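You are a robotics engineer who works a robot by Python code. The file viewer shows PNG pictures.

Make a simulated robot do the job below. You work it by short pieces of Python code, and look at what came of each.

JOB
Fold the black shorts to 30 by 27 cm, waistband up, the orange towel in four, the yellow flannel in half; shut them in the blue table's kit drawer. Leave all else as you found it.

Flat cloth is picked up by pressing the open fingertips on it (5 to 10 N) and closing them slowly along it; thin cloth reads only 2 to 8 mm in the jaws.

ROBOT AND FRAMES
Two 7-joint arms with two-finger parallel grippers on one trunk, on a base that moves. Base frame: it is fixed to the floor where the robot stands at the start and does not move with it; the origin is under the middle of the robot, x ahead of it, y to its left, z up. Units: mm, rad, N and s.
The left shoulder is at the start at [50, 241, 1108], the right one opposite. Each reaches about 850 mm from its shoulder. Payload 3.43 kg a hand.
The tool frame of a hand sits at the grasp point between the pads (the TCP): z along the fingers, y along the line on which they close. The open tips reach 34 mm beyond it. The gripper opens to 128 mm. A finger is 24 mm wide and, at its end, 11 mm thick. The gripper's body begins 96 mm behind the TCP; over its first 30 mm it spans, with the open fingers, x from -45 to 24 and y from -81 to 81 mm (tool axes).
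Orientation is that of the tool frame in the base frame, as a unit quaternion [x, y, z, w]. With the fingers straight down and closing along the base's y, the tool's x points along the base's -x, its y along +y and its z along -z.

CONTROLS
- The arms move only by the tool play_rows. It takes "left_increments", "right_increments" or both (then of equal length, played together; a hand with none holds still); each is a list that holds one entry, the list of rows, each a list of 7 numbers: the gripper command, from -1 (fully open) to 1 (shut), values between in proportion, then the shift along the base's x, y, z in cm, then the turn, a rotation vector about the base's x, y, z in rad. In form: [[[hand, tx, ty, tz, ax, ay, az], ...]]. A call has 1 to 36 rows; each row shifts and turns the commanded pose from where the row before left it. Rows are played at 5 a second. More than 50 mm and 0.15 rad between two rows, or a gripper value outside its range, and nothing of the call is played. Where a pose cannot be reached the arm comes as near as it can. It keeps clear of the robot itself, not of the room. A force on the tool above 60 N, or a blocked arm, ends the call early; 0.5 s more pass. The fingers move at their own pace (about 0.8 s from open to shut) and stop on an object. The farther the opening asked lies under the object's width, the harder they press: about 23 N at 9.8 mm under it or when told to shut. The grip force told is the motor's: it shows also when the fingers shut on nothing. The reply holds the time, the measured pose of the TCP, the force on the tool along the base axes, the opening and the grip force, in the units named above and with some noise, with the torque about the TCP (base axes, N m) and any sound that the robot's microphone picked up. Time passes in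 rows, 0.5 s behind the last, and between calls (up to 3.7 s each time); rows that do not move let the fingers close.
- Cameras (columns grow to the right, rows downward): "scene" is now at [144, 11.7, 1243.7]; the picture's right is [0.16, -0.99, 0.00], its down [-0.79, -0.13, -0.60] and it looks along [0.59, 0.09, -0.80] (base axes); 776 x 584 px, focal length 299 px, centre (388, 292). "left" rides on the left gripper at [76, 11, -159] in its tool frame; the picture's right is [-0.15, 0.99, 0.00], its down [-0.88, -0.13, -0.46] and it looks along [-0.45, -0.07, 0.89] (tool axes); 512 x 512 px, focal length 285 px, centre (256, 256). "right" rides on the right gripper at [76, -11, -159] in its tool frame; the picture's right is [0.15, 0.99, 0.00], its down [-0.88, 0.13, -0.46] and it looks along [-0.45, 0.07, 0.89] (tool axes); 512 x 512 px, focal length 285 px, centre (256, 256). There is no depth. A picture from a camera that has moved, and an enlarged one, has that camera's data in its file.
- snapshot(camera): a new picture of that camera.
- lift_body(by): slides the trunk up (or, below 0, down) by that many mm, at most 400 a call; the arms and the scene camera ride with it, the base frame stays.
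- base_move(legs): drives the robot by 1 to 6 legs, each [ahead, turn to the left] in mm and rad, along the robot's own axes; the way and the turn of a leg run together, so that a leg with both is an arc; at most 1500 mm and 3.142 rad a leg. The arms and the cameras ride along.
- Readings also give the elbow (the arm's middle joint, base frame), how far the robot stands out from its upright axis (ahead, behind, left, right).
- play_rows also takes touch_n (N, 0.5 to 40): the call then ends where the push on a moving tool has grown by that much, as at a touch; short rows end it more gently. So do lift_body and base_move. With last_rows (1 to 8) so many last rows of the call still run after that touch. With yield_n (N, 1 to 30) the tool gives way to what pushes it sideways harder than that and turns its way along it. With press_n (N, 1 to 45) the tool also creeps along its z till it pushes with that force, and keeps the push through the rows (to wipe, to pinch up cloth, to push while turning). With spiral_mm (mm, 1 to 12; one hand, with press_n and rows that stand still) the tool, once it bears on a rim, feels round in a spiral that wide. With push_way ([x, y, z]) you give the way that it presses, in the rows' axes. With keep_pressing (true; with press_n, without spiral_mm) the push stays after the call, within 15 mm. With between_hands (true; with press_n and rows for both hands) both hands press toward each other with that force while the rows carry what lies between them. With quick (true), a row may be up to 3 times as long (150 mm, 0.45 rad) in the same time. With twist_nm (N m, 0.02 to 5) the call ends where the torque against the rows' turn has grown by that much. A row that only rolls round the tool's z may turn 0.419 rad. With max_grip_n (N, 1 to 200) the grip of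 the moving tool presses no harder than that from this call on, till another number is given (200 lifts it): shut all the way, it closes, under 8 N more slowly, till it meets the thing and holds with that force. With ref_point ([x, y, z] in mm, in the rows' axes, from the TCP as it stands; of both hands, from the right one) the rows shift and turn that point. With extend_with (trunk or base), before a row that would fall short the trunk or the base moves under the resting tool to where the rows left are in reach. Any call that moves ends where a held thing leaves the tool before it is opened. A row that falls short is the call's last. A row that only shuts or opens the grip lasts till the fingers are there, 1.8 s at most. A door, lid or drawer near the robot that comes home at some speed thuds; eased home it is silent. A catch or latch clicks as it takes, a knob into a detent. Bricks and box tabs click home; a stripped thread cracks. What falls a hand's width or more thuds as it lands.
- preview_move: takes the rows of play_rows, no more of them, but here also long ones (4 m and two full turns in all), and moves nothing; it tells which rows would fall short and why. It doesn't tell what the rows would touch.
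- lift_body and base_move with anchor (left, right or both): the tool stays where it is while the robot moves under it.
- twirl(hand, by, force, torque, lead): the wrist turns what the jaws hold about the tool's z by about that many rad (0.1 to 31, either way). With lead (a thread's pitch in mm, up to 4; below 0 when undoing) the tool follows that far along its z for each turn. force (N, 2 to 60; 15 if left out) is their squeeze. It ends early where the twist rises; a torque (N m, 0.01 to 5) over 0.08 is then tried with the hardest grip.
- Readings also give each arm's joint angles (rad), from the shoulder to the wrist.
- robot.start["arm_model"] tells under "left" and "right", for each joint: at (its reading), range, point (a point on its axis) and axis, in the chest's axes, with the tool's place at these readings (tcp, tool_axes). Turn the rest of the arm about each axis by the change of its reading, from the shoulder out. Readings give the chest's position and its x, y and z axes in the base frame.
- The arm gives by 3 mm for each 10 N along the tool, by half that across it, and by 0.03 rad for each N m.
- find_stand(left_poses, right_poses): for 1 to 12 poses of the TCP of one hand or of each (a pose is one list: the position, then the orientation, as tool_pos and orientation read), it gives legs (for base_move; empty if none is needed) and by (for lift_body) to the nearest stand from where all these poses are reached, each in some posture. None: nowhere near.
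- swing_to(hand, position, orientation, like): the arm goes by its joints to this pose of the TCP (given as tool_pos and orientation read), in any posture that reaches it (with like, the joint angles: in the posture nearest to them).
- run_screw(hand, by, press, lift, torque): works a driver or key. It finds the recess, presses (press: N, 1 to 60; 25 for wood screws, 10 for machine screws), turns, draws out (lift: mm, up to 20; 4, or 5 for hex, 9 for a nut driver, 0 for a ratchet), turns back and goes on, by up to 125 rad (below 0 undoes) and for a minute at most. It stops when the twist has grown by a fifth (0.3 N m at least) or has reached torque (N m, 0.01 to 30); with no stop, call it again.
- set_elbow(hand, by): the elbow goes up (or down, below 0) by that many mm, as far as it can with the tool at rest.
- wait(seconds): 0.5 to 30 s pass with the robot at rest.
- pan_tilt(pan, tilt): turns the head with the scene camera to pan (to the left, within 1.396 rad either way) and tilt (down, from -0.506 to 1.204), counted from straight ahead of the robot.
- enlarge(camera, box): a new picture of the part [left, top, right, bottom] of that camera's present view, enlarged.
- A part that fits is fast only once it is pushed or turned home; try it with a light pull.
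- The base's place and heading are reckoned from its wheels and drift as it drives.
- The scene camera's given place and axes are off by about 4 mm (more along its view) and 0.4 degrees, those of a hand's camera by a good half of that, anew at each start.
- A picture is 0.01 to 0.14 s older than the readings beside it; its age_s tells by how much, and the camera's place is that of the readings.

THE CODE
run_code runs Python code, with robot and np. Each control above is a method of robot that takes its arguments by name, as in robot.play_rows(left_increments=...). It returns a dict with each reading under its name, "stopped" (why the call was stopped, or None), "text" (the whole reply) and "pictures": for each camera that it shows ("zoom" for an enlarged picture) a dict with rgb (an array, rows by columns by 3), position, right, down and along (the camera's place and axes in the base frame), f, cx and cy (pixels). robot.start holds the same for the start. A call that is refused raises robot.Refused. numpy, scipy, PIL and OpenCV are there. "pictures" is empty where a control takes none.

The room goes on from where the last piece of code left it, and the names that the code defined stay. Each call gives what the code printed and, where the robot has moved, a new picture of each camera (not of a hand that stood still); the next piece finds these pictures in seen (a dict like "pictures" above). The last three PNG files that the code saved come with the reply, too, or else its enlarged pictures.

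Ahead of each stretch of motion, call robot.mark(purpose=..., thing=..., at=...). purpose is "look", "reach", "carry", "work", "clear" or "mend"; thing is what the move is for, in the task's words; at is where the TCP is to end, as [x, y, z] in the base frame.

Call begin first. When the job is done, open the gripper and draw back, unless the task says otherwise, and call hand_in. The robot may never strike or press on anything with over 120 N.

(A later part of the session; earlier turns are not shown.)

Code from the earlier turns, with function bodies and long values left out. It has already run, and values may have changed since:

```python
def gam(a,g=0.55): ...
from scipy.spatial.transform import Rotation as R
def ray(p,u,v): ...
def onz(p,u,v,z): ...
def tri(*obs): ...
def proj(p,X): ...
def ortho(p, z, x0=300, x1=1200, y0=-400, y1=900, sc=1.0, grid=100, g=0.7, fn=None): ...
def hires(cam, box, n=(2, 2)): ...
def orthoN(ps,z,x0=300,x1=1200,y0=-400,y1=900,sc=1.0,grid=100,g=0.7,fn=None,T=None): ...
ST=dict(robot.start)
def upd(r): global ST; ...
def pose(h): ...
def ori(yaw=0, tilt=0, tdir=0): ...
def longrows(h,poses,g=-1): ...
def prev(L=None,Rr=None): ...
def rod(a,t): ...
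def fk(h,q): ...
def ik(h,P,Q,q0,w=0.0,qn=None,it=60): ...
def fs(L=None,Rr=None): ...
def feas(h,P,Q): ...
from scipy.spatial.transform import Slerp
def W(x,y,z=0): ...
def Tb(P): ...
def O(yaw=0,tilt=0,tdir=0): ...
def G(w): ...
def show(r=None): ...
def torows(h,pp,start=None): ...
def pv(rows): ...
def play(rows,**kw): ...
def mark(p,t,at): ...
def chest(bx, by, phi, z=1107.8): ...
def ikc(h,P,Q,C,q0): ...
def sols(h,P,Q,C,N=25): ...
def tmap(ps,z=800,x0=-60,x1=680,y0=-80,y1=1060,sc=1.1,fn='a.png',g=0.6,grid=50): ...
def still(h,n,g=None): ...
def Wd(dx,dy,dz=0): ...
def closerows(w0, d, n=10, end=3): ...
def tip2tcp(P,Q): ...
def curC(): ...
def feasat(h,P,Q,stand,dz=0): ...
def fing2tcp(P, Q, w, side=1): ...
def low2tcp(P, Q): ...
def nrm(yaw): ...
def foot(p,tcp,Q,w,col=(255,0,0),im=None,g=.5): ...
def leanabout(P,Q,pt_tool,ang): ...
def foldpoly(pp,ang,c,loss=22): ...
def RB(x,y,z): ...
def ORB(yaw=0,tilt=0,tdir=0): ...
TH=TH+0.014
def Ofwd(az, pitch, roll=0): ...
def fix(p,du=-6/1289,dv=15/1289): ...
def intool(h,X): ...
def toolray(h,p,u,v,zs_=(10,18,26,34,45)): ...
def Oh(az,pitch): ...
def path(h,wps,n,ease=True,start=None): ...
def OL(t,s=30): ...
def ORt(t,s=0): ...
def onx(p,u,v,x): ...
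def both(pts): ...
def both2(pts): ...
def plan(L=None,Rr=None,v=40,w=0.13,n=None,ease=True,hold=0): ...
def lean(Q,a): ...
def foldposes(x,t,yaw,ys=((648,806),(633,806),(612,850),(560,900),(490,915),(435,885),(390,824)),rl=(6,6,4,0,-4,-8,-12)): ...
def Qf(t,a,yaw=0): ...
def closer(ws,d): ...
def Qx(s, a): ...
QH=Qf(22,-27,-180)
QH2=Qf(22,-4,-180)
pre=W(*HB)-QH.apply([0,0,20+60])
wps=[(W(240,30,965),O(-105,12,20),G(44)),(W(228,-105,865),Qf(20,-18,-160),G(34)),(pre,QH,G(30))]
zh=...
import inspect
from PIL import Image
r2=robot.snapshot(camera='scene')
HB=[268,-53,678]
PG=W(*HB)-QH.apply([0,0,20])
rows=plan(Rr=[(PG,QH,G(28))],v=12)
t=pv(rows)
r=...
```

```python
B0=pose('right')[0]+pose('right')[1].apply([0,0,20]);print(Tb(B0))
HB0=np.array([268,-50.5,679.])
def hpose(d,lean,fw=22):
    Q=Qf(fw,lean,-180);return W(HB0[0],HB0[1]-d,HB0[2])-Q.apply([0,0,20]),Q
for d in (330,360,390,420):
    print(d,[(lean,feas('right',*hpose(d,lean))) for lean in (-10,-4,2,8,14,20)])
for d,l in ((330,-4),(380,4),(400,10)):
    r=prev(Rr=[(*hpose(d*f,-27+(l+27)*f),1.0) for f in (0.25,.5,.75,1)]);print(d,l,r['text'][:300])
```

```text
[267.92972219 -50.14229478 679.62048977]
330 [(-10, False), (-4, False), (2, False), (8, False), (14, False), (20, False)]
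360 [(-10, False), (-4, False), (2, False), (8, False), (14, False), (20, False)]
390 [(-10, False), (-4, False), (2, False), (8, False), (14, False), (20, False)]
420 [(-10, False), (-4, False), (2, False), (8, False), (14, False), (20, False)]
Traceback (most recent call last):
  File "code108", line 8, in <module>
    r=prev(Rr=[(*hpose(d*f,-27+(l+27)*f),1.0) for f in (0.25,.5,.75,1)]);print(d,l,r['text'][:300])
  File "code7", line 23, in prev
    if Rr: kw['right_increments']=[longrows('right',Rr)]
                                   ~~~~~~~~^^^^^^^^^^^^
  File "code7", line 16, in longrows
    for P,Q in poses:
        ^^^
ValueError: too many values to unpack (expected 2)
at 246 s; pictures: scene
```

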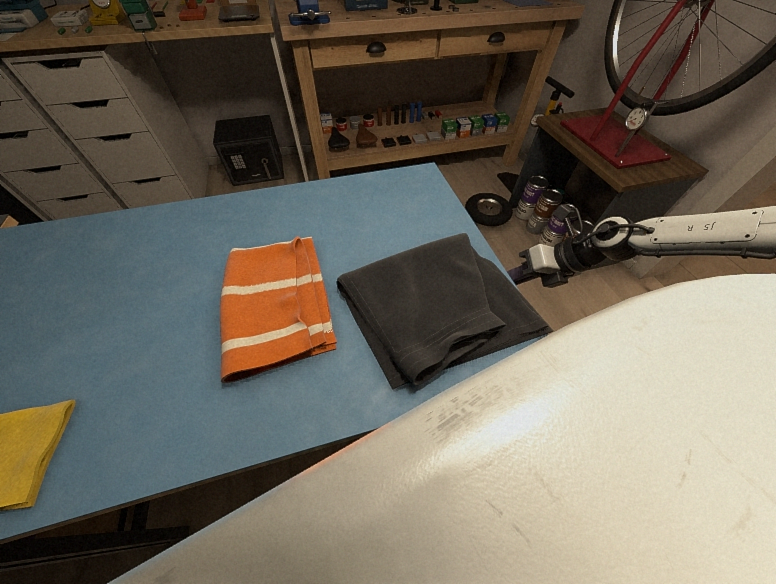

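```python
for d,l in ((300,-4),(330,-4),(330,8),(360,8),(380,12),(400,18),(420,22)):
    r=prev(Rr=[hpose(d*f,-27+(l+27)*f) for f in (0.25,.5,.75,1)]);
    P,Q=hpose(d,l);wr=Tb(P-Q.apply([0,0,236]));sh=Tb(RB(50,-241,1104))
    print(d,l,round(np.linalg.norm(wr-sh)),r['text'][:300])
```

```text
300 -4 575 every row is in reach
330 -4 599 every row is in reach
330 8 560 every row is in reach
360 8 584 every row is in reach
380 12 588 every row is in reach
400 18 587 every row is in reach
420 22 592 every row is in reach
at 246 s; pictures: scene
```

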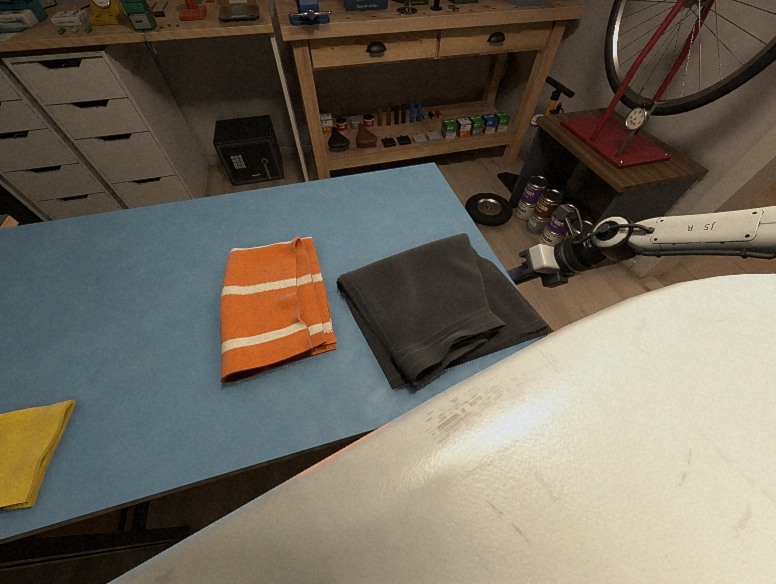

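```python
def hwps(d0,d1,k=6):
    out=[]
    for d in np.linspace(d0,d1,k+1)[1:]:
        out.append((*hpose(d,-27+23*min(1,max(0,(d-20))/280)),1.0))
    return out
mark('work','kit drawer',hpose(330,-4)[0])
rows=plan(Rr=hwps(0,250),v=22);pv(rows)
r=play(rows);show(r)
if not r['stopped'] and ST['right_width']>8:
    rows=plan(Rr=hwps(250,330,3),v=14,ease=False)
    r=play(rows,touch_n=14);show(r)
```

```text
preview 15 rows: every row is in reach
left T [ 59.  750.9 989.6] z [ 0.09  0.02 -1.  ] y [0.73 0.68 0.08] w 49.2 F [0.1, -1.4, 1.4] gf 0.1 q [ 1.72  1.36 -1.32  2.08  1.74 -1.84 -0.3 ]
right T [ 261.4 -299.3  698.9] z [ 0.38  0.14 -0.92] y [ 0.01 -0.99 -0.15] w 11.8 F [-4.6, 10.8, 1.4] gf 23.3 q [ 1.41  1.57 -2.21  1.03 -0.59  0.69 -0.81]
base T [-220.  317.] 13.1 chest z 1104.5 t 249.4 stopped None
  > right joints allow a turn about the tool's z of: [3.665, -2.094]
  > stops so far: 2, the hardest at 71 N
left T [ 59.1 751.1 989.5] z [ 0.09  0.02 -1.  ] y [0.73 0.68 0.08] w 49.2 F [0.2, -1.0, 1.5] gf 0.0 q [ 1.72  1.36 -1.32  2.08  1.74 -1.84 -0.3 ]
right T [ 261.7 -382.1  698.6] z [ 0.38  0.07 -0.92] y [ 0.01 -1.   -0.07] w 11.8 F [-2.9, 11.6, 6.5] gf 22.7 q [ 1.05  1.35 -2.17  0.48 -0.08  0.9  -1.17]
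base T [-220.  317.] 13.1 chest z 1104.5 t 253.1 stopped None
  > right joints allow a turn about the tool's z of: [4.189, -1.92]
  > stops so far: 2, the hardest at 71 N
at 253 s; pictures: scene, right
```

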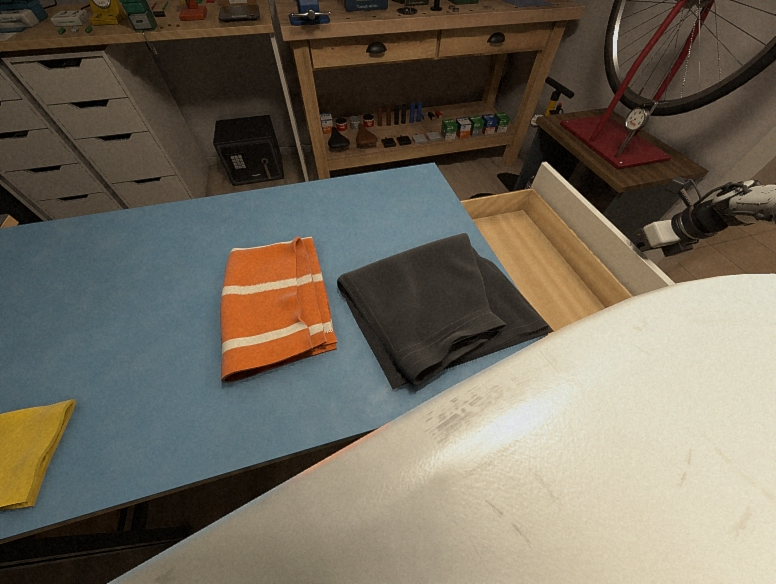

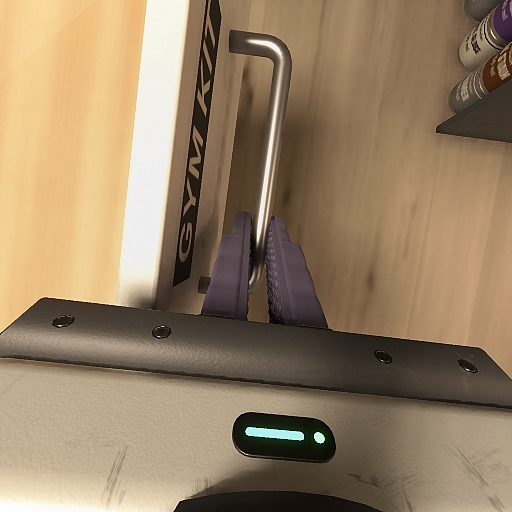

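```python
show()
zs=robot.enlarge(camera='scene',box=[440,140,700,400])['pictures']['zoom']
Image.fromarray(gam(zs['rgb'],0.8)).save('a.png');print(zs['rgb'].shape)
rr=robot.snapshot(camera='right')['pictures']['right']
```

```text
left T [ 59.1 751.1 989.5] z [ 0.09  0.02 -1.  ] y [0.73 0.68 0.08] w 49.2 F [0.2, -1.0, 1.5] gf 0.0 q [ 1.72  1.36 -1.32  2.08  1.74 -1.84 -0.3 ]
right T [ 261.7 -382.1  698.6] z [ 0.38  0.07 -0.92] y [ 0.01 -1.   -0.07] w 11.8 F [-2.9, 11.6, 6.5] gf 22.7 q [ 1.05  1.35 -2.17  0.48 -0.08  0.9  -1.17]
base T [-220.  317.] 13.1 chest z 1104.5 t 253.1 stopped None
(584, 776, 3)
at 253 s; pictures: a.png
```

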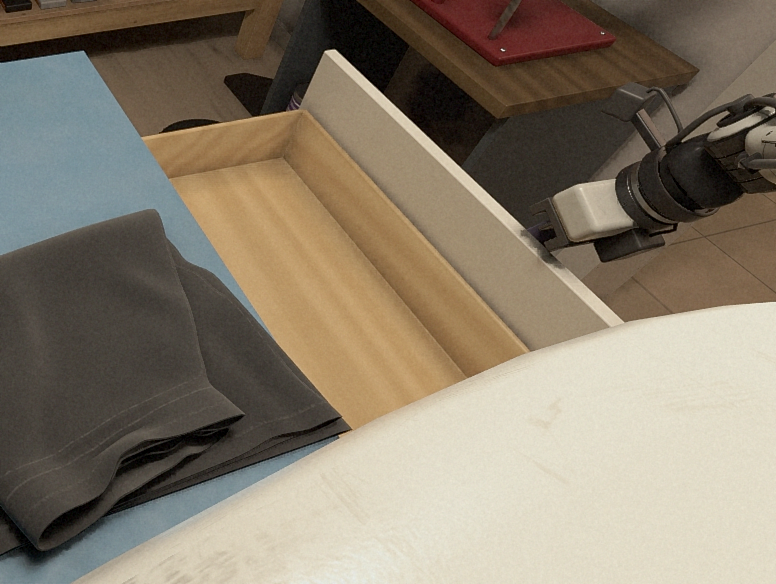

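```python
zf=fix(zs)
def ony(p,u,v,y):
    a=Tb(onz(p,u,v,700));b=Tb(onz(p,u,v,600));s=(y-a[1])/(b[1]-a[1]);return a+s*(b-a)
def onx(p,u,v,x):
    a=Tb(onz(p,u,v,700));b=Tb(onz(p,u,v,600));s=(x-a[0])/(b[0]-a[0]);return a+s*(b-a)
for p in (zs,zf):
    print('front top far inner',ony(p,326,53,-332).round())
    print('front top near inner',ony(p,612,324,-332).round())
    print('box top far corner',ony(p,303,110,-332).round())
    print('box top near',ony(p,529,350,-332).round())
    print('floor far corner',ony(p,284,157,-322).round(),ony(p,284,157,-310).round())
    print('floor near',ony(p,466,377,-322).round())
    print('table corner',Tb(onz(p,84,51,799)).round(),Tb(onz(p,352,431,799)).round())
# hand cam: front top edges
for u,v in ((143,50),(120,280),(182,10),(158,280)):
    print(u,v,Tb(onz(rr,u,v,766)).round(),Tb(onz(rr,u,v,755)).round())
```

```text
front top far inner [ 575. -332.  754.]
front top near inner [ 117. -332.  759.]
box top far corner [ 570. -332.  672.]
box top near [ 146. -332.  678.]
floor far corner [ 556. -322.  605.] [ 544. -310.  617.]
floor near [ 164. -322.  604.]
table corner [593.  -1. 799.] [ 71. -14. 799.]
front top far inner [ 573. -332.  769.]
front top near inner [ 119. -332.  768.]
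box top far corner [ 569. -332.  688.]
box top near [ 148. -332.  689.]
floor far corner [ 555. -322.  622.] [ 543. -310.  633.]
floor near [ 167. -322.  616.]
table corner [611. -12. 799.] [ 76. -20. 799.]
143 50 [ 333. -331.  766.] [ 339. -326.  755.]
120 280 [ 246. -331.  766.] [ 244. -326.  755.]
182 10 [ 348. -343.  766.] [ 356. -339.  755.]
158 280 [ 248. -346.  766.] [ 246. -342.  755.]
at 253 s; pictures: none, as the robot has not moved
```

```python
p0,q0=pose('right')
Pm=W(225,-215,880);Qm=Qf(10,0,-150)
wps=[(p0-q0.apply([0,0,45]),q0,G(22)),(p0-q0.apply([0,0,125])+Wd(0,8),q0,G(26)),(Pm,Qm,G(50))]
rows=plan(Rr=wps,v=42)
rows['right']=[[G(22),0,0,0,0,0,0]]*2+rows['right']
t=pv(rows)
if 'every row' in t:
    mark('clear','kit drawer handle',Pm)
    r=play(rows);show(r)
```

```text
preview 12 rows: every row is in reach
left T [ 59.6 749.9 990.1] z [ 0.09  0.02 -1.  ] y [0.73 0.68 0.08] w 49.2 F [0.7, -1.2, 1.7] gf 0.1 q [ 1.72  1.36 -1.32  2.08  1.74 -1.84 -0.3 ]
right T [ 222.6 -221.5  876.1] z [ 0.17 -0.04 -0.98] y [ 0.48 -0.87  0.12] w 50.4 F [0.3, 0.2, -1.8] gf 0.0 q [ 1.28  1.88 -1.36  1.72 -1.54  1.32 -0.42]
base T [-220.  317.] 13.1 chest z 1104.5 t 256.8 stopped None
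  > right joints allow a turn about the tool's z of: [3.316, -2.443]
  > stops so far: 2, the hardest at 71 N
at 257 s; pictures: scene, right
```

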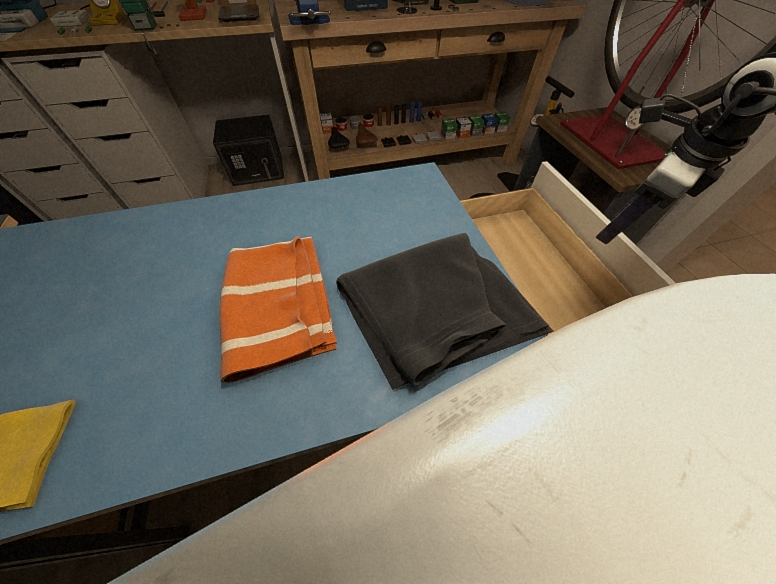

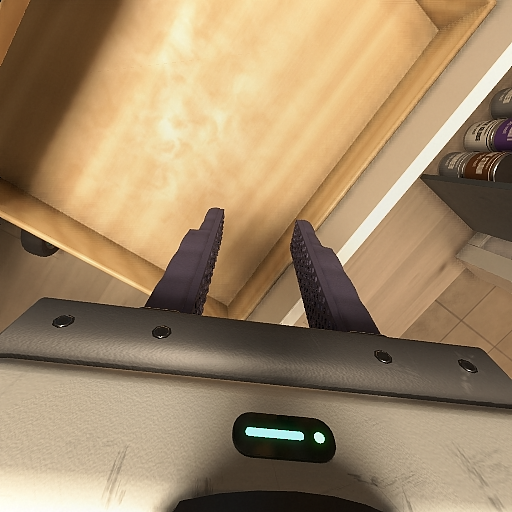

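```python
rd=seen['right']
print('floor far corner',Tb(tri((rd,438,28),(zf,284,157))[0] if isinstance(tri((rd,438,28),(zf,284,157)),tuple) else tri((rd,438,28),(zf,284,157))).round())
for z in (612,618,624):
    print(z,[Tb(onz(rd,u,v,z)).round()[:2] for u,v in ((438,28),(227,304),(0,178),(110,240))])
print('rim',[Tb(onz(rd,u,v,688)).round()[:2] for u,v in ((492,3),(240,320),(0,215),(140,290))])
hs=hires('scene',[200,200,580,420],(2,1))
hs=[fix(p) for p in hs]
tmap(hs,z=812,x0=-20,x1=460,y0=-80,y1=560,sc=1.8,fn='a.png',g=0.55)
```

```text
floor far corner [ 547. -313.  631.]
612 [array([ 562., -319.]), array([  64., -322.]), array([57., 38.]), array([  59., -115.])]
618 [array([ 558., -317.]), array([  66., -320.]), array([60., 35.]), array([  61., -115.])]
624 [array([ 554., -315.]), array([  69., -318.]), array([63., 32.]), array([  64., -116.])]
rim [array([ 564., -324.]), array([  86., -326.]), array([ 53., -14.]), array([  53., -187.])]
at 257 s; pictures: a.png
```

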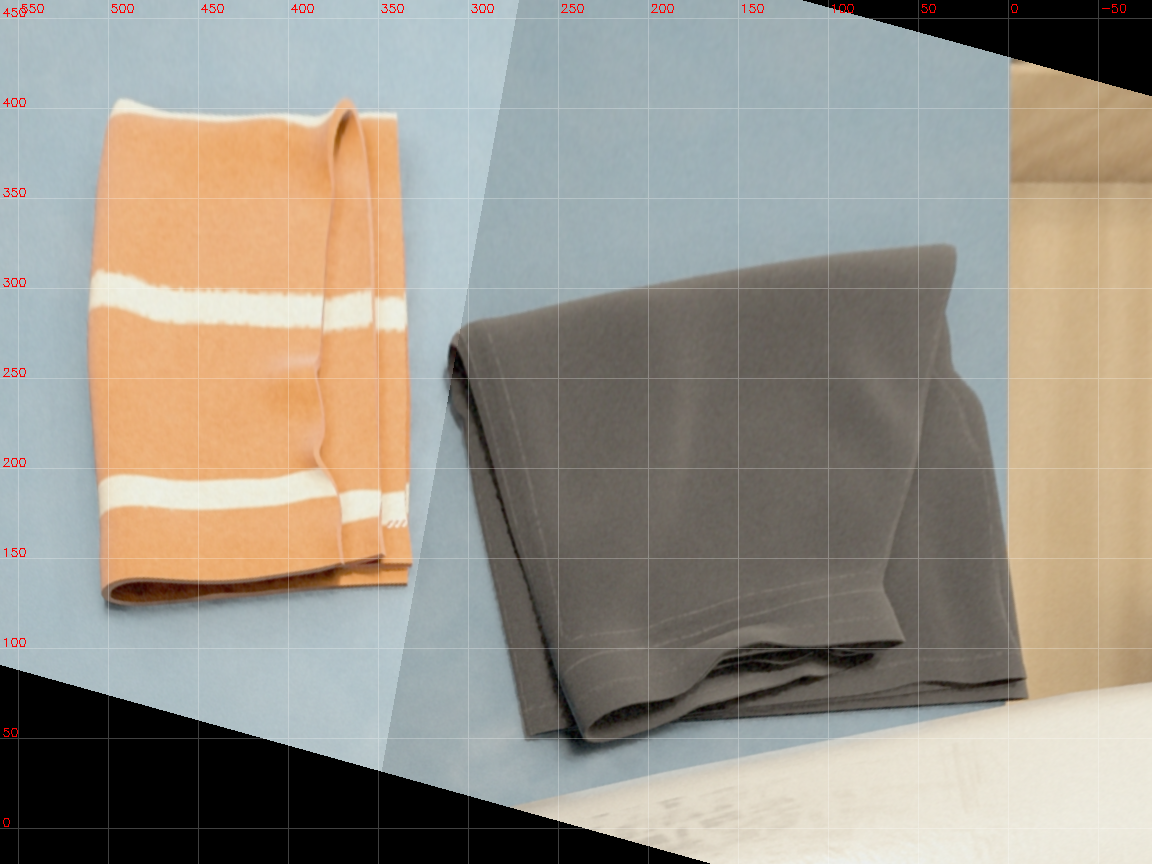

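```python
def Qc(ang,far_lower,lean=0): # closing along the direction ang (deg, table frame)
    return R.from_euler('z',ang,degrees=True)*Qx(lean,far_lower)
QS=Qc(8.7,6)
print((R.from_euler('z',-TH)*QS).as_matrix().round(2))
tipS=np.array([284,160,852.])
PH=tip2tcp(W(*tipS),QS)
p0,q0=pose('right')
Qmid=Slerp([0,1],R.concatenate([q0,QS]))(0.6)
rows=plan(Rr=[(W(262,10,912),Qmid,G(58)),(PH,QS,G(58))],v=45)
t=pv(rows)
if 'every row' in t:
    mark('reach','black shorts',tip2tcp(W(284,160,803),QS))
    r=play(rows);show(r)
```

```text
[[-0.15  0.98 -0.1 ]
 [ 0.99  0.15 -0.02]
 [ 0.   -0.1  -0.99]]
preview 13 rows: every row is in reach
left T [ 59.6 749.9 990.1] z [ 0.09  0.02 -1.  ] y [0.73 0.68 0.08] w 49.2 F [1.6, -0.8, 0.7] gf 0.0 q [ 1.72  1.36 -1.32  2.08  1.74 -1.84 -0.3 ]
right T [287.1 159.9 885.8] z [-0.11 -0.01 -0.99] y [ 0.98  0.15 -0.11] w 56.4 F [0.8, -1.8, -1.2] gf 0.0 q [ 1.37  0.87 -1.25  1.68 -1.59  1.82 -0.69]
base T [-220.  317.] 13.1 chest z 1104.8 t 259.9 stopped None
  > right joints allow a turn about the tool's z of: [3.665, -2.269]
  > stops so far: 2, the hardest at 71 N
at 260 s; pictures: scene, right
```

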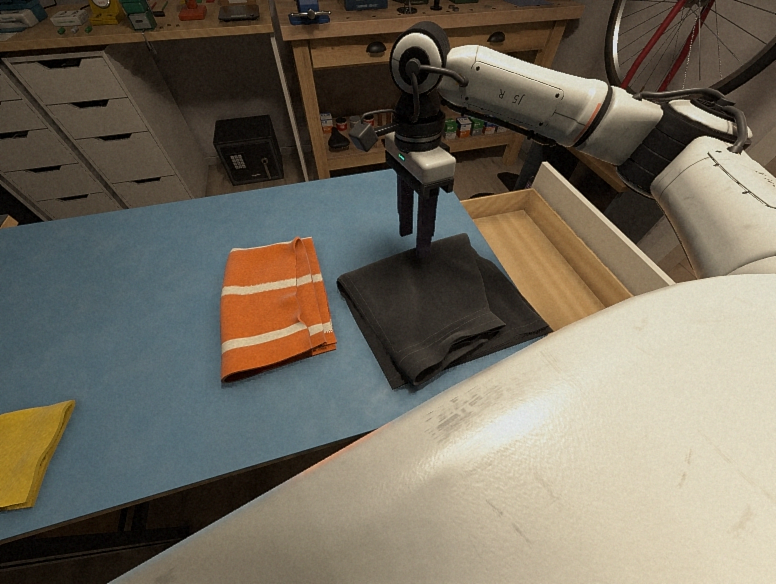

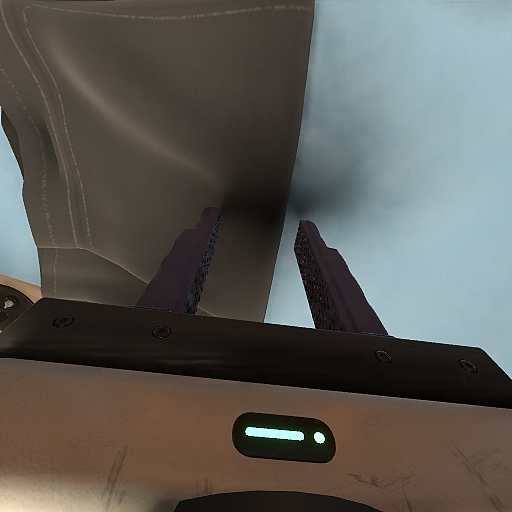

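```python
p=seen['right']
for z in (805,815):
    print(z,[Tb(onz(p,u,v,z)).round()[:2] for u,v in ((313,10),(300,130),(289,200),(277,265),(266,315))])
im=foot(p,tip2tcp(W(284,160,803),QS),QS,56)
Image.fromarray(im).resize((1024,1024),Image.LANCZOS).save('a.png')
```

```text
805 [array([274., 300.]), array([292., 230.]), array([302., 176.]), array([313., 114.]), array([322.,  54.])]
815 [array([274., 297.]), array([291., 230.]), array([301., 179.]), array([312., 119.]), array([320.,  61.])]
at 260 s; pictures: a.png
```

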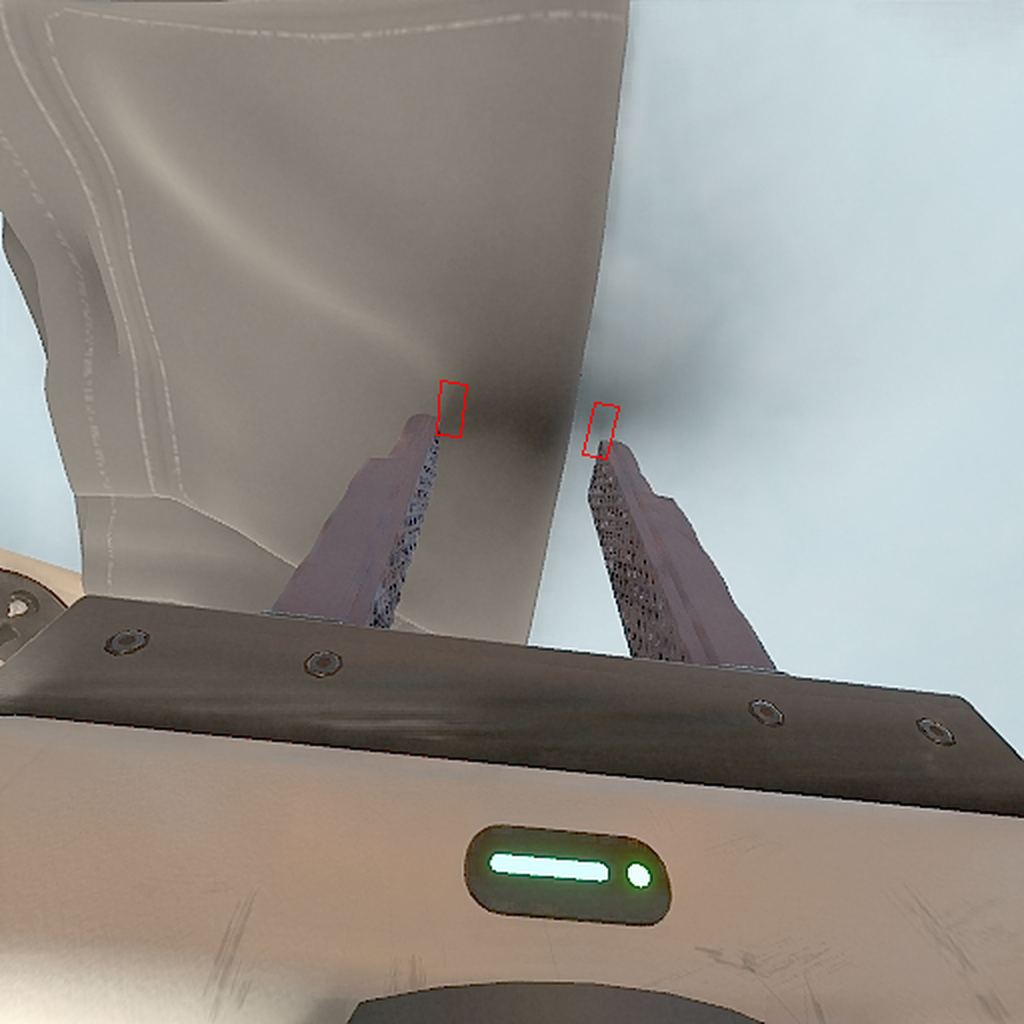

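```python
Pd=tip2tcp(W(286,160,816),QS)
r=play(plan(Rr=[(Pd,QS,G(58))],v=16))
r=play({'right':still('right',6)},press_n=8);show(r)
p,q=pose('right');print('tips',[Tb(p+q.apply([0,s*ST['right_width']/2,34])).round(1) for s in(1,-1)])
```

```text
left T [ 59.4 750.  990. ] z [ 0.09  0.02 -1.  ] y [0.73 0.68 0.08] w 49.2 F [1.6, -0.7, 0.7] gf 0.1 q [ 1.72  1.36 -1.32  2.08  1.74 -1.84 -0.3 ]
right T [289.8 160.7 839.9] z [-0.1  -0.01 -0.99] y [ 0.98  0.15 -0.1 ] w 56.4 F [1.4, -0.9, 3.3] gf 0.0 q [ 1.3   0.87 -1.29  1.67 -1.66  1.73 -0.71]
base T [-220.  317.] 13.1 chest z 1104.9 t 262.3 stopped None
  > right joints allow a turn about the tool's z of: [3.665, -2.269]
  > stops so far: 2, the hardest at 71 N
tips [array([314.1, 164.4, 803.2]), array([258.6, 156. , 809. ])]
at 262 s; pictures: scene, right
```

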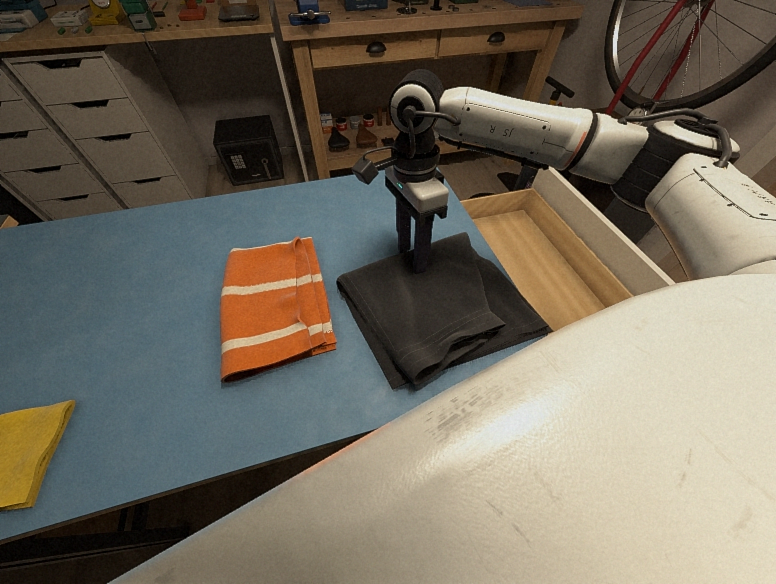

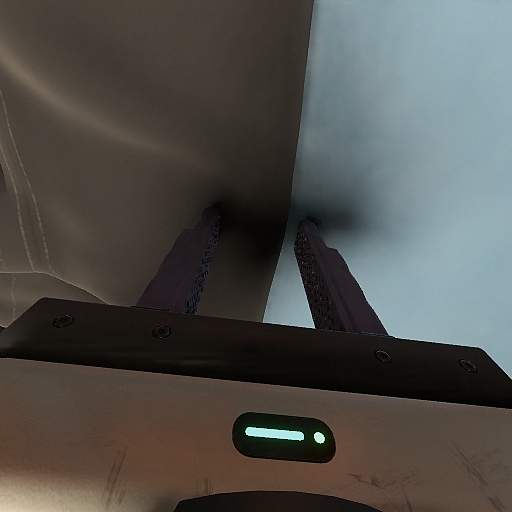

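```python
rs=closer([56,52,46,40,34,28,22,16,10,4],(-17,-2.6))
ax=Wd(-np.sin(np.radians(8.7)),np.cos(np.radians(8.7)))
for i in range(4): rs[i][4:7]=list(map(float,ax*np.radians(4)/4))
r=play({'right':rs},press_n=9);show(r)
p,q=pose('right');print('tips',[Tb(p+q.apply([0,s*ST['right_width']/2,34])).round(1) for s in(1,-1)])
z=robot.enlarge(camera='right',box=[150,110,370,330])['pictures']['zoom']
Image.fromarray(gam(z['rgb'],0.45)).save('a.png')
z=robot.enlarge(camera='scene',box=[320,200,560,400])['pictures']['zoom']
Image.fromarray(gam(z['rgb'],0.55)).save('b.png')
```

```text
left T [ 59.1 750.3 990.1] z [ 0.09  0.02 -1.  ] y [0.73 0.68 0.08] w 49.2 F [1.8, -0.4, 0.8] gf 0.1 q [ 1.72  1.36 -1.32  2.08  1.74 -1.84 -0.3 ]
right T [273.  158.  842.1] z [-0.16 -0.02 -0.99] y [ 0.98  0.14 -0.17] w 8.9 F [5.1, 0.2, 8.3] gf 22.9 q [ 1.29  0.87 -1.28  1.68 -1.61  1.77 -0.69]
base T [-220.  317.] 13.1 chest z 1104.8 t 265.3 stopped None
  > right joints allow a turn about the tool's z of: [3.665, -2.269]
  > stops so far: 2, the hardest at 71 N
tips [array([271.7, 157.8, 807.8]), array([263. , 156.5, 809.3])]
at 266 s; pictures: scene, right, a.png, b.png
```

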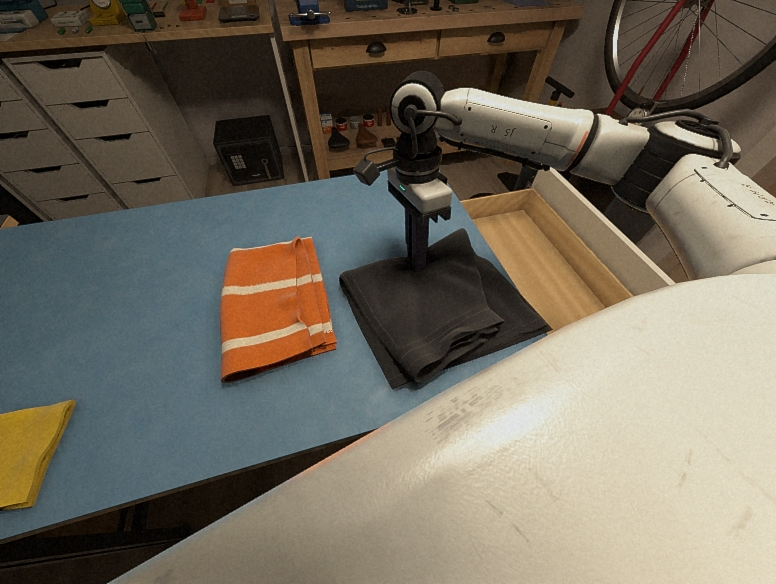

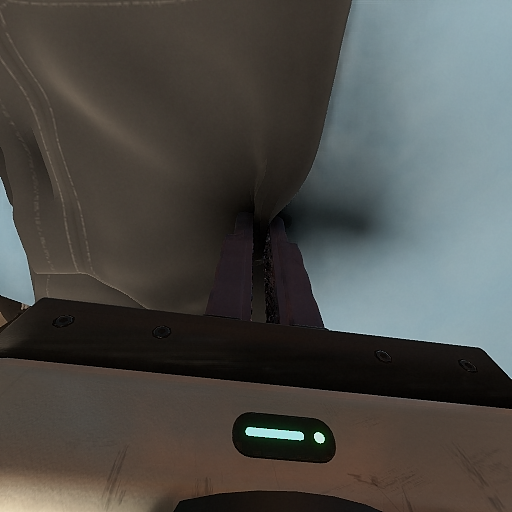

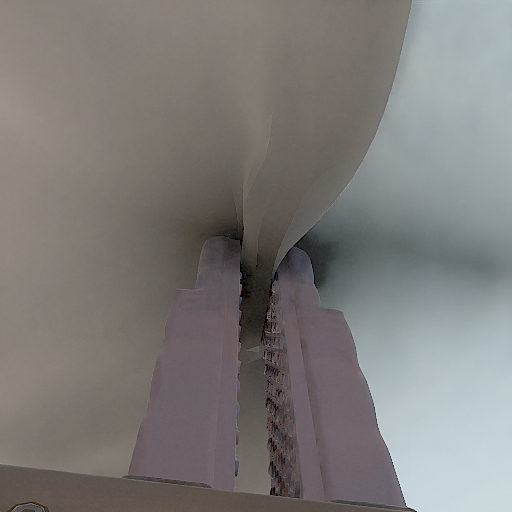

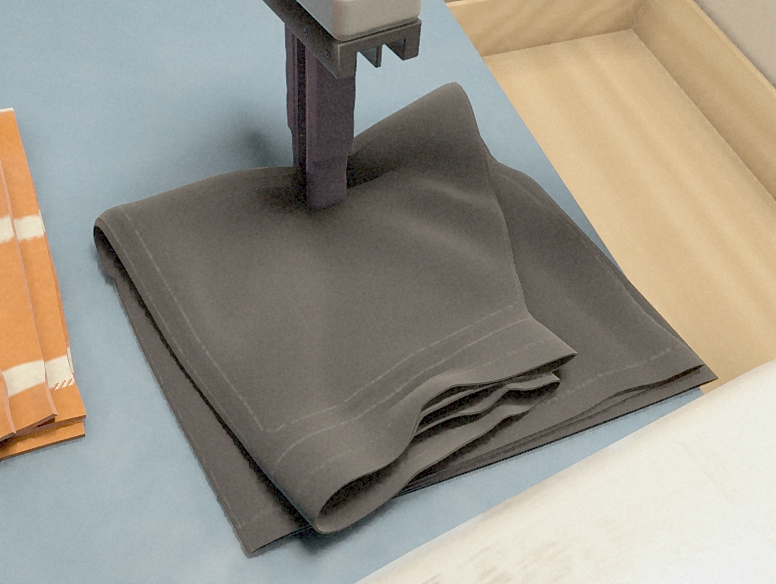

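```python
Q1=Qc(7,0)
wps=[(tip2tcp(W(248,154,870),Qc(8.7,6)),Qc(8.7,6),1.0),(tip2tcp(W(200,146,970),Qc(8,2)),Qc(8,2),1.0),(tip2tcp(W(165,135,1095),Q1),Q1,1.0)]
rows=plan(Rr=wps,v=24)
t=pv(rows)
if 'every row' in t:
    mark('carry','black shorts',tip2tcp(W(320,-165,640),Q1))
    r=play(rows);show(r)
```

```text
preview 17 rows: every row is in reach
left T [ 59.8 750.1 989.9] z [ 0.09  0.02 -1.  ] y [0.73 0.68 0.08] w 49.2 F [0.8, 0.1, 2.4] gf 0.1 q [ 1.72  1.36 -1.32  2.08  1.74 -1.84 -0.3 ]
right T [ 163.7  134.1 1124.1] z [-0.  0. -1.] y [ 0.99  0.12 -0.  ] w 7.7 F [1.0, -0.8, -3.5] gf 20.6 q [ 2.39  1.   -1.67  1.92 -0.93  1.95 -0.44]
base T [-220.  317.] 13.1 chest z 1105.4 t 269.5 stopped None
  > right joints allow a turn about the tool's z of: [3.665, -2.618]
  > stops so far: 2, the hardest at 71 N
at 270 s; pictures: scene, right
```

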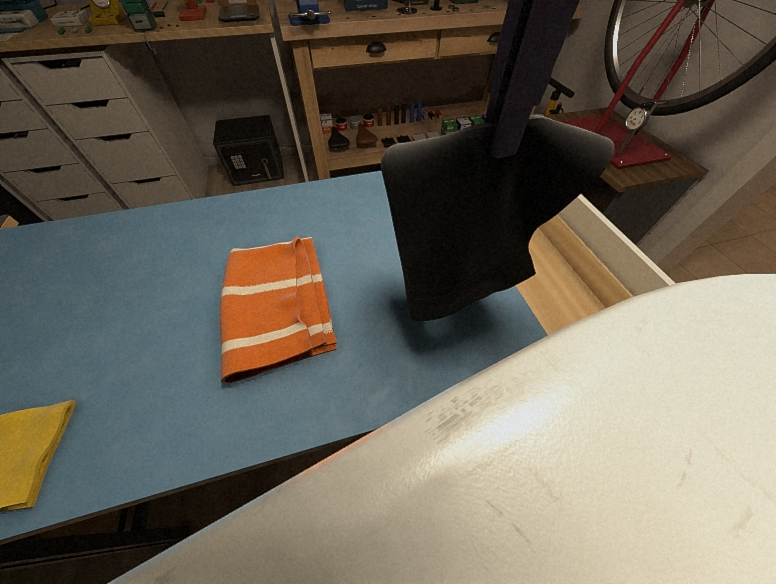

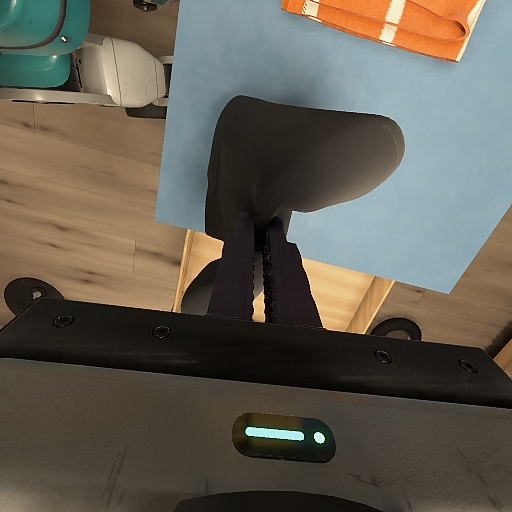

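```python
z1=robot.enlarge(camera='scene',box=[330,90,670,346])['pictures']['zoom']
Image.fromarray(gam(z1['rgb'],0.4)).save('a.png')
z2=robot.enlarge(camera='right',box=[140,60,420,340])['pictures']['zoom']
Image.fromarray(gam(z2['rgb'],0.5)).resize((900,900),Image.LANCZOS).save('b.png')
```

```text
at 273 s; pictures: a.png, b.png
```

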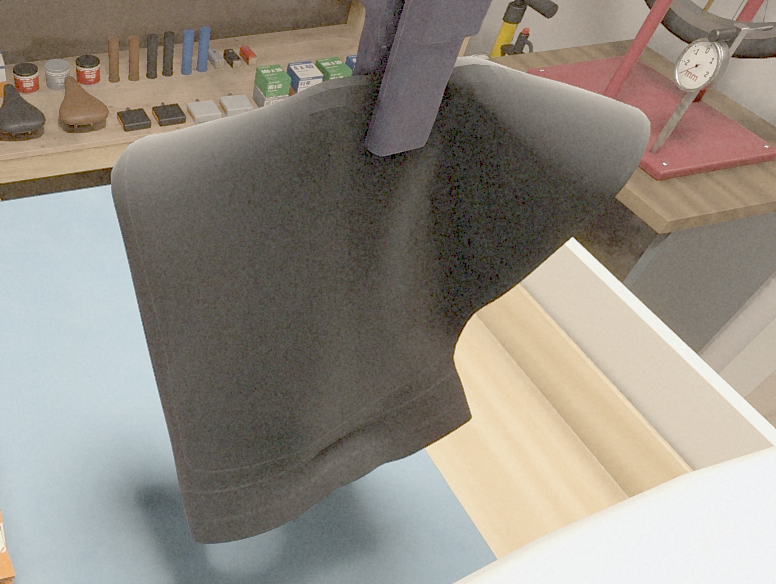

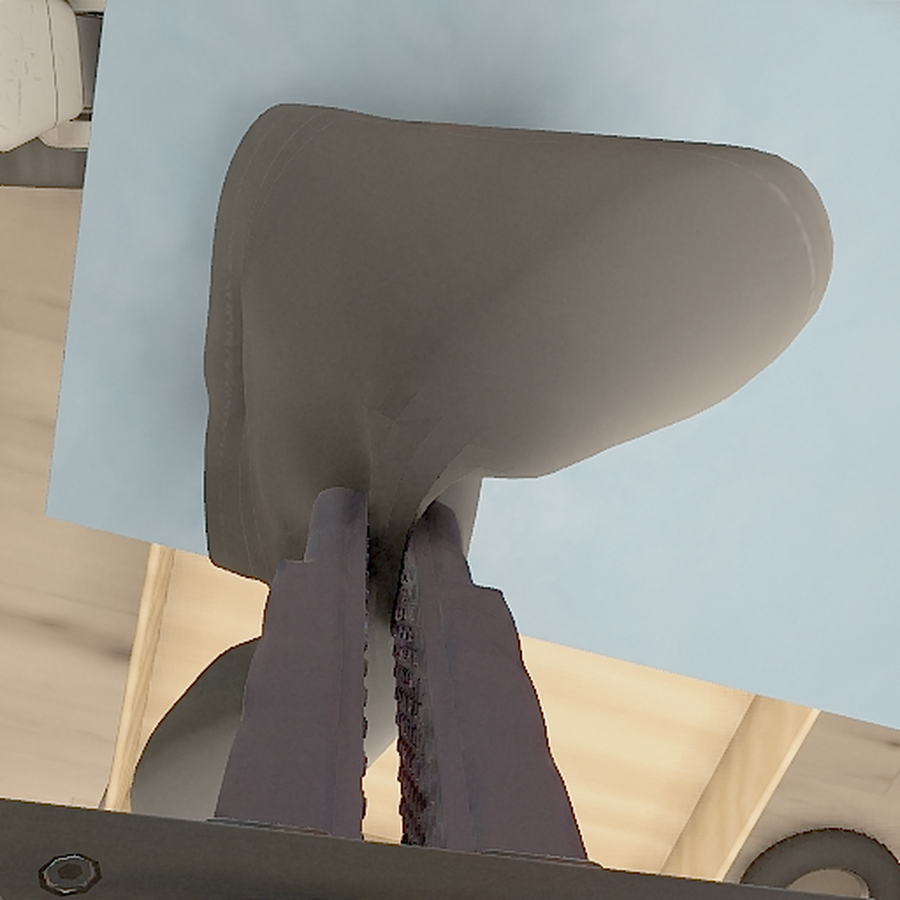

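```python
k=z2['rgb'].shape[0]/900
z1f=fix(z1)
for n,a,b in (('waist L',(200,543),(280,104)),('waist R',(470,417),(210,563)),('crease L',(125,160),(815,215)),('crease R',(645,120),(135,790))):
    X,e=tri((z1f,*a),(z2,b[0]*k,b[1]*k));print(n,Tb(X).round(),e)
p,q=pose('right');print(Tb(p+q.apply([0,0,34])))
```

```text
waist L [102. 218. 880.] [np.float64(0.0), np.float64(0.0)]
waist R [117.  45. 927.] [np.float64(0.6), np.float64(0.6)]
crease L [ 246.  225. 1045.] [np.float64(0.9), np.float64(0.9)]
crease R [ 121.   55. 1102.] [np.float64(6.0), np.float64(6.0)]
[ 163.62913444  134.10108388 1090.10013583]
at 273 s; pictures: none, as the robot has not moved
```

```python
def QT(yaw,fx,fy): # yaw in the table frame; fingers tilted toward +x' by fx and toward +y' by fy (deg)
    d=np.array([np.tan(np.radians(fx)),np.tan(np.radians(fy))]);t=np.degrees(np.arctan(np.linalg.norm(d)))
    return O(yaw,t,np.degrees(np.arctan2(d[1],d[0])))
print((R.from_euler('z',-TH)*QT(-90,20,-5)).as_matrix().round(2))
tests={'sh_end20':((505,-165,635),QT(-90,20,-6)),'sh_end25':((505,-165,635),QT(-90,25,0)),'sh_end10':((505,-165,635),QT(-90,10,-6)),'sh_top':((250,-165,1090),QT(-90,0,0)),
'tw_pinch':((385,425,800),QT(-90,-4,0)),'tw_pinch10':((385,425,800),QT(-90,-4,10)),'tw_end':((160,-295,635),QT(-180,0,-22)),'tw_start':((160,-50,1060),QT(-180,0,0)),
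'fl_end':((105,725,800),QT(-180,0,6)),'fl_cr':((155,835,800),QT(-90,0,25)),'fl_cr35':((155,835,800),QT(-90,0,35)),'handle':((273,-381,667),Qf(22,-4,-180))}
for ph in (13,25,35,45):
    print(ph,{k:int(feasat('right',tip2tcp(W(*P),Q),Q,(-220,317,ph))) for k,(P,Q) in tests.items()})
```

```text
[[ 0.01  0.94  0.34]
 [ 1.    0.01 -0.08]
 [-0.08  0.34 -0.94]]
13 {'sh_end20': 0, 'sh_end25': 0, 'sh_end10': 0, 'sh_top': 0, 'tw_pinch': 0, 'tw_pinch10': 0, 'tw_end': 1, 'tw_start': 1, 'fl_end': 0, 'fl_cr': 0, 'fl_cr35': 0, 'handle': 0}
25 {'sh_end20': 0, 'sh_end25': 0, 'sh_end10': 0, 'sh_top': 0, 'tw_pinch': 0, 'tw_pinch10': 0, 'tw_end': 1, 'tw_start': 1, 'fl_end': 0, 'fl_cr': 0, 'fl_cr35': 0, 'handle': 0}
35 {'sh_end20': 0, 'sh_end25': 0, 'sh_end10': 0, 'sh_top': 0, 'tw_pinch': 0, 'tw_pinch10': 0, 'tw_end': 1, 'tw_start': 1, 'fl_end': 0, 'fl_cr': 0, 'fl_cr35': 0, 'handle': 0}
45 {'sh_end20': 0, 'sh_end25': 0, 'sh_end10': 0, 'sh_top': 0, 'tw_pinch': 1, 'tw_pinch10': 1, 'tw_end': 1, 'tw_start': 1, 'fl_end': 0, 'fl_cr': 0, 'fl_cr35': 0, 'handle': 0}
at 273 s; pictures: scene
```

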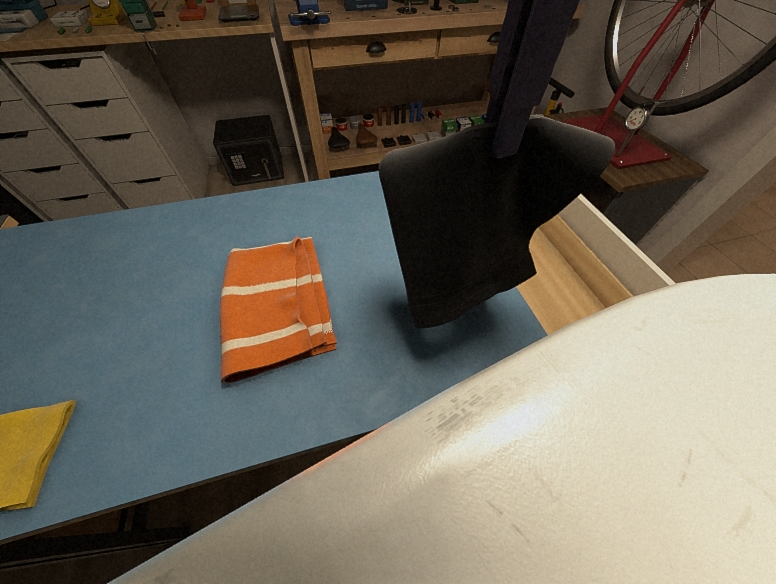

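```python
def asfrom(P,Q,stand,dz=0):
    o,Rb=W(stand[0],stand[1],0),R.from_euler('z',TH+np.radians(stand[2]));oc,Rc=curC()
    M=Rc*Rb.inv();return oc+M.apply(np.array(P)-o)-[0,0,dz],M*Q
def dist(P,Q,stand,dz=0):
    ph=np.radians(stand[2]);sh=np.array([stand[0]+50*np.cos(ph)+241*np.sin(ph),stand[1]+50*np.sin(ph)-241*np.cos(ph),1105+dz])
    return round(np.linalg.norm(Tb(P-Q.apply([0,0,236]))-sh))
for ph in (25,35,45,60):
    out={}
    for k_,(P,Q) in tests.items():
        Pt=tip2tcp(W(*P),Q);out[k_]=dist(Pt,Q,(-220,317,ph))
    print(ph,out)
for ph in (35,45):
  for k_ in ('sh_top','sh_end20','sh_end25','tw_end','handle','fl_end','fl_cr'):
    P,Q=tests[k_];Pt=tip2tcp(W(*P),Q)
    a=asfrom(Pt+[0,0,150*(k_!='sh_top')],Q,(-220,317,ph));b=asfrom(Pt,Q,(-220,317,ph))
    mid=[(RB(480,0,1000),Slerp([0,1],R.concatenate([pose('right')[1],a[1]]))(0.5))] if k_.startswith('fl') else []
    print(ph,k_,prev(Rr=mid+[a,b])['text'][:160].replace('\n',' '))
```

```text
25 {'sh_end20': 592, 'sh_end25': 589, 'sh_end10': 625, 'sh_top': 500, 'tw_pinch': 567, 'tw_pinch10': 543, 'tw_end': 448, 'tw_start': 366, 'fl_end': 605, 'fl_cr': 646, 'fl_cr35': 611, 'handle': 603}
35 {'sh_end20': 579, 'sh_end25': 579, 'sh_end10': 611, 'sh_top': 498, 'tw_pinch': 525, 'tw_pinch10': 502, 'tw_end': 453, 'tw_start': 361, 'fl_end': 569, 'fl_cr': 608, 'fl_cr35': 573, 'handle': 616}
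45 {'sh_end20': 577, 'sh_end25': 579, 'sh_end10': 606, 'sh_top': 505, 'tw_pinch': 485, 'tw_pinch10': 463, 'tw_end': 469, 'tw_start': 367, 'fl_end': 530, 'fl_cr': 568, 'fl_cr35': 533, 'handle': 638}
60 {'sh_end20': 592, 'sh_end25': 597, 'sh_end10': 618, 'sh_top': 534, 'tw_pinch': 433, 'tw_pinch10': 416, 'tw_end': 508, 'tw_start': 395, 'fl_end': 467, 'fl_cr': 505, 'fl_cr35': 470, 'handle': 684}
35 sh_top right hand would fall short: row 1, 2 (row 1: joint 1, 6 at its end (1 is at the shoulder); short by 359.0 mm and 0.384 rad; another posture of the arm reaches 
35 sh_end20 every row is in reach
35 sh_end25 every row is in reach
35 tw_end right hand would fall short: row 1, 2 (row 1: joint 1, 6 at its end (1 is at the shoulder); short by 518.0 mm and 1.676 rad; another posture of the arm reaches 
35 handle right hand would fall short: row 1, 2 (row 1: joint 1, 6 at its end (1 is at the shoulder); short by 607.0 mm and 1.763 rad; the last pose is in reach with the 
35 fl_end right hand would fall short: row 2 (row 2: the arm would meet the robot's body; short by 18.0 mm and 0.122 rad; another posture of the arm reaches the last pose
35 fl_cr right hand would fall short: row 2, 3 (row 2: the arm would meet the robot's body; short by 30.0 mm and 0.052 rad; no clear posture reaches the last pose from h
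45 sh_top right hand would fall short: row 1, 2 (row 1: joint 1, 6 at its end (1 is at the shoulder); short by 435.0 mm and 0.541 rad; another posture of the arm reaches 
45 sh_end20 right hand would fall short: row 1, 2 (row 1: joint 1, 6 at its end (1 is at the shoulder); short by 523.0 mm and 0.611 rad; another posture of the arm reaches 
45 sh_end25 right hand would fall short: row 1, 2 (row 1: joint 1, 6 at its end (1 is at the shoulder); short by 527.0 mm and 0.628 rad; another posture of the arm reaches 
45 tw_end right hand would fall short: row 1, 2 (row 1: joint 1, 6 at its end (1 is at the shoulder); short by 587.0 mm and 1.868 rad; another posture of the arm reaches 
45 handle right hand would fall short: row 1, 2 (row 1: joint 1, 6 at its end (1 is at the shoulder); short by 682.0 mm and 1.937 rad; the last pose is in reach with the 
45 fl_end every row is in reach
45 fl_cr every row is in reach
at 273 s; pictures: scene
```

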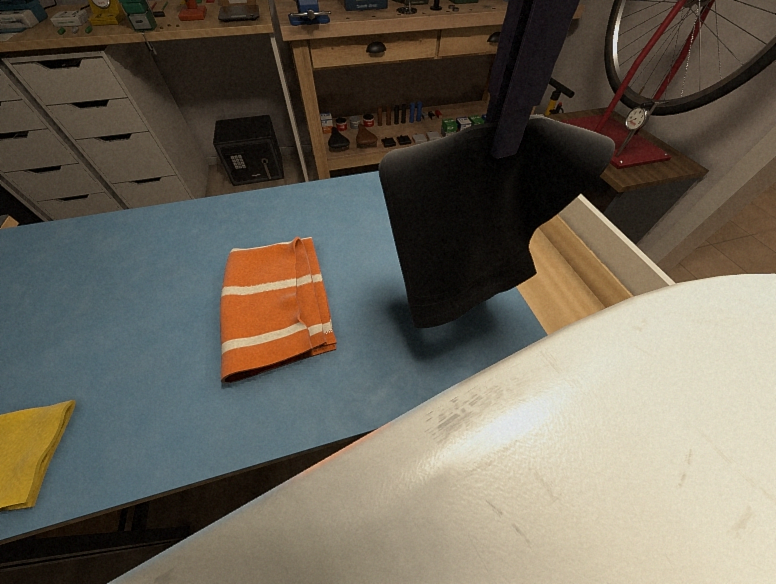

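```python
def TP(P,Q): return (tip2tcp(W(*P),Q),Q)
def tst(name,wp,dz=0):
    ps=[TP(np.array(P)-[0,0,dz],Q) for P,Q in wp]
    print(name,[dist(*TP(P,Q),(-220,317,13.1),dz) for P,Q in wp],prev(Rr=ps)['text'][:260].replace('\n',' '))
tst('far',[((220,-10,1085),QT(-85,0,0)),((250,-160,1060),QT(-88,0,0)),((250,-165,880),QT(-90,0,0)),((380,-165,740),QT(-90,18,-3)),((500,-165,635),QT(-90,33,-10))])
tst('near',[((250,0,1085),QT(-130,0,0)),((330,-150,1060),QT(-220,8,-8)),((340,-165,950),QT(-270,8,-8)),((340,-165,880),QT(-270,8,-4)),((220,-165,740),QT(-270,10,0)),((115,-165,635),QT(-270,12,0))])
print(robot.start['arm_model']['right'])
```

```text
far [432, 499, 451, 493, 575] right hand would fall short: row 2 (row 2: joint 1, 6 at its end (1 is at the shoulder); short by 49.0 mm and 0.017 rad; another posture of the arm reaches the last pose; with extend_with the robot looks for a place from which the rows are in reach)
near [454, 509, 487, 485, 401, 374] every row is in reach
{'at': [1.95163, 0.20298, -1.48615, 1.67115, -1.18054, 1.68651, -1.63555], 'range': [[-1.15192, 2.96706], [-0.40143, 2.56563], [-2.56563, 2.56563], [0.03491, 2.51327], [-2.86234, 2.86234], [-2.00713, 2.00713], [-3.00197, 3.00197]], 'point': [[50.0, -176.7, 0.0], [50.0, -241.1, 0.0], [134.6, -259.9, 33.9], [335.0, -284.1, 115.9], [359.5, -191.0, 134.6], [372.3, 11.2, 158.2], [372.3, 11.2, 103.2]], 'axis': [[0.0, -1.0, 0.0], [0.3717, 0.0, -0.9283], [0.9093, -0.2016, 0.3641], [-0.3862, -0.0827, 0.9187], [0.0632, 0.9913, 0.1158], [-0.998, 0.0636, 0.0004], [-0.0003, 0.0005, -1.0]], 'slides': [False, False, False, False, False, False, False], 'tcp': [372.3, 11.3, -77.8], 'tool_axes': [[-1.0, -0.0011, 0.0003], [-0.0011, 1.0, 0.0005], [-0.0003, 0.0005, -1.0]]}
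at 273 s; pictures: scene
```

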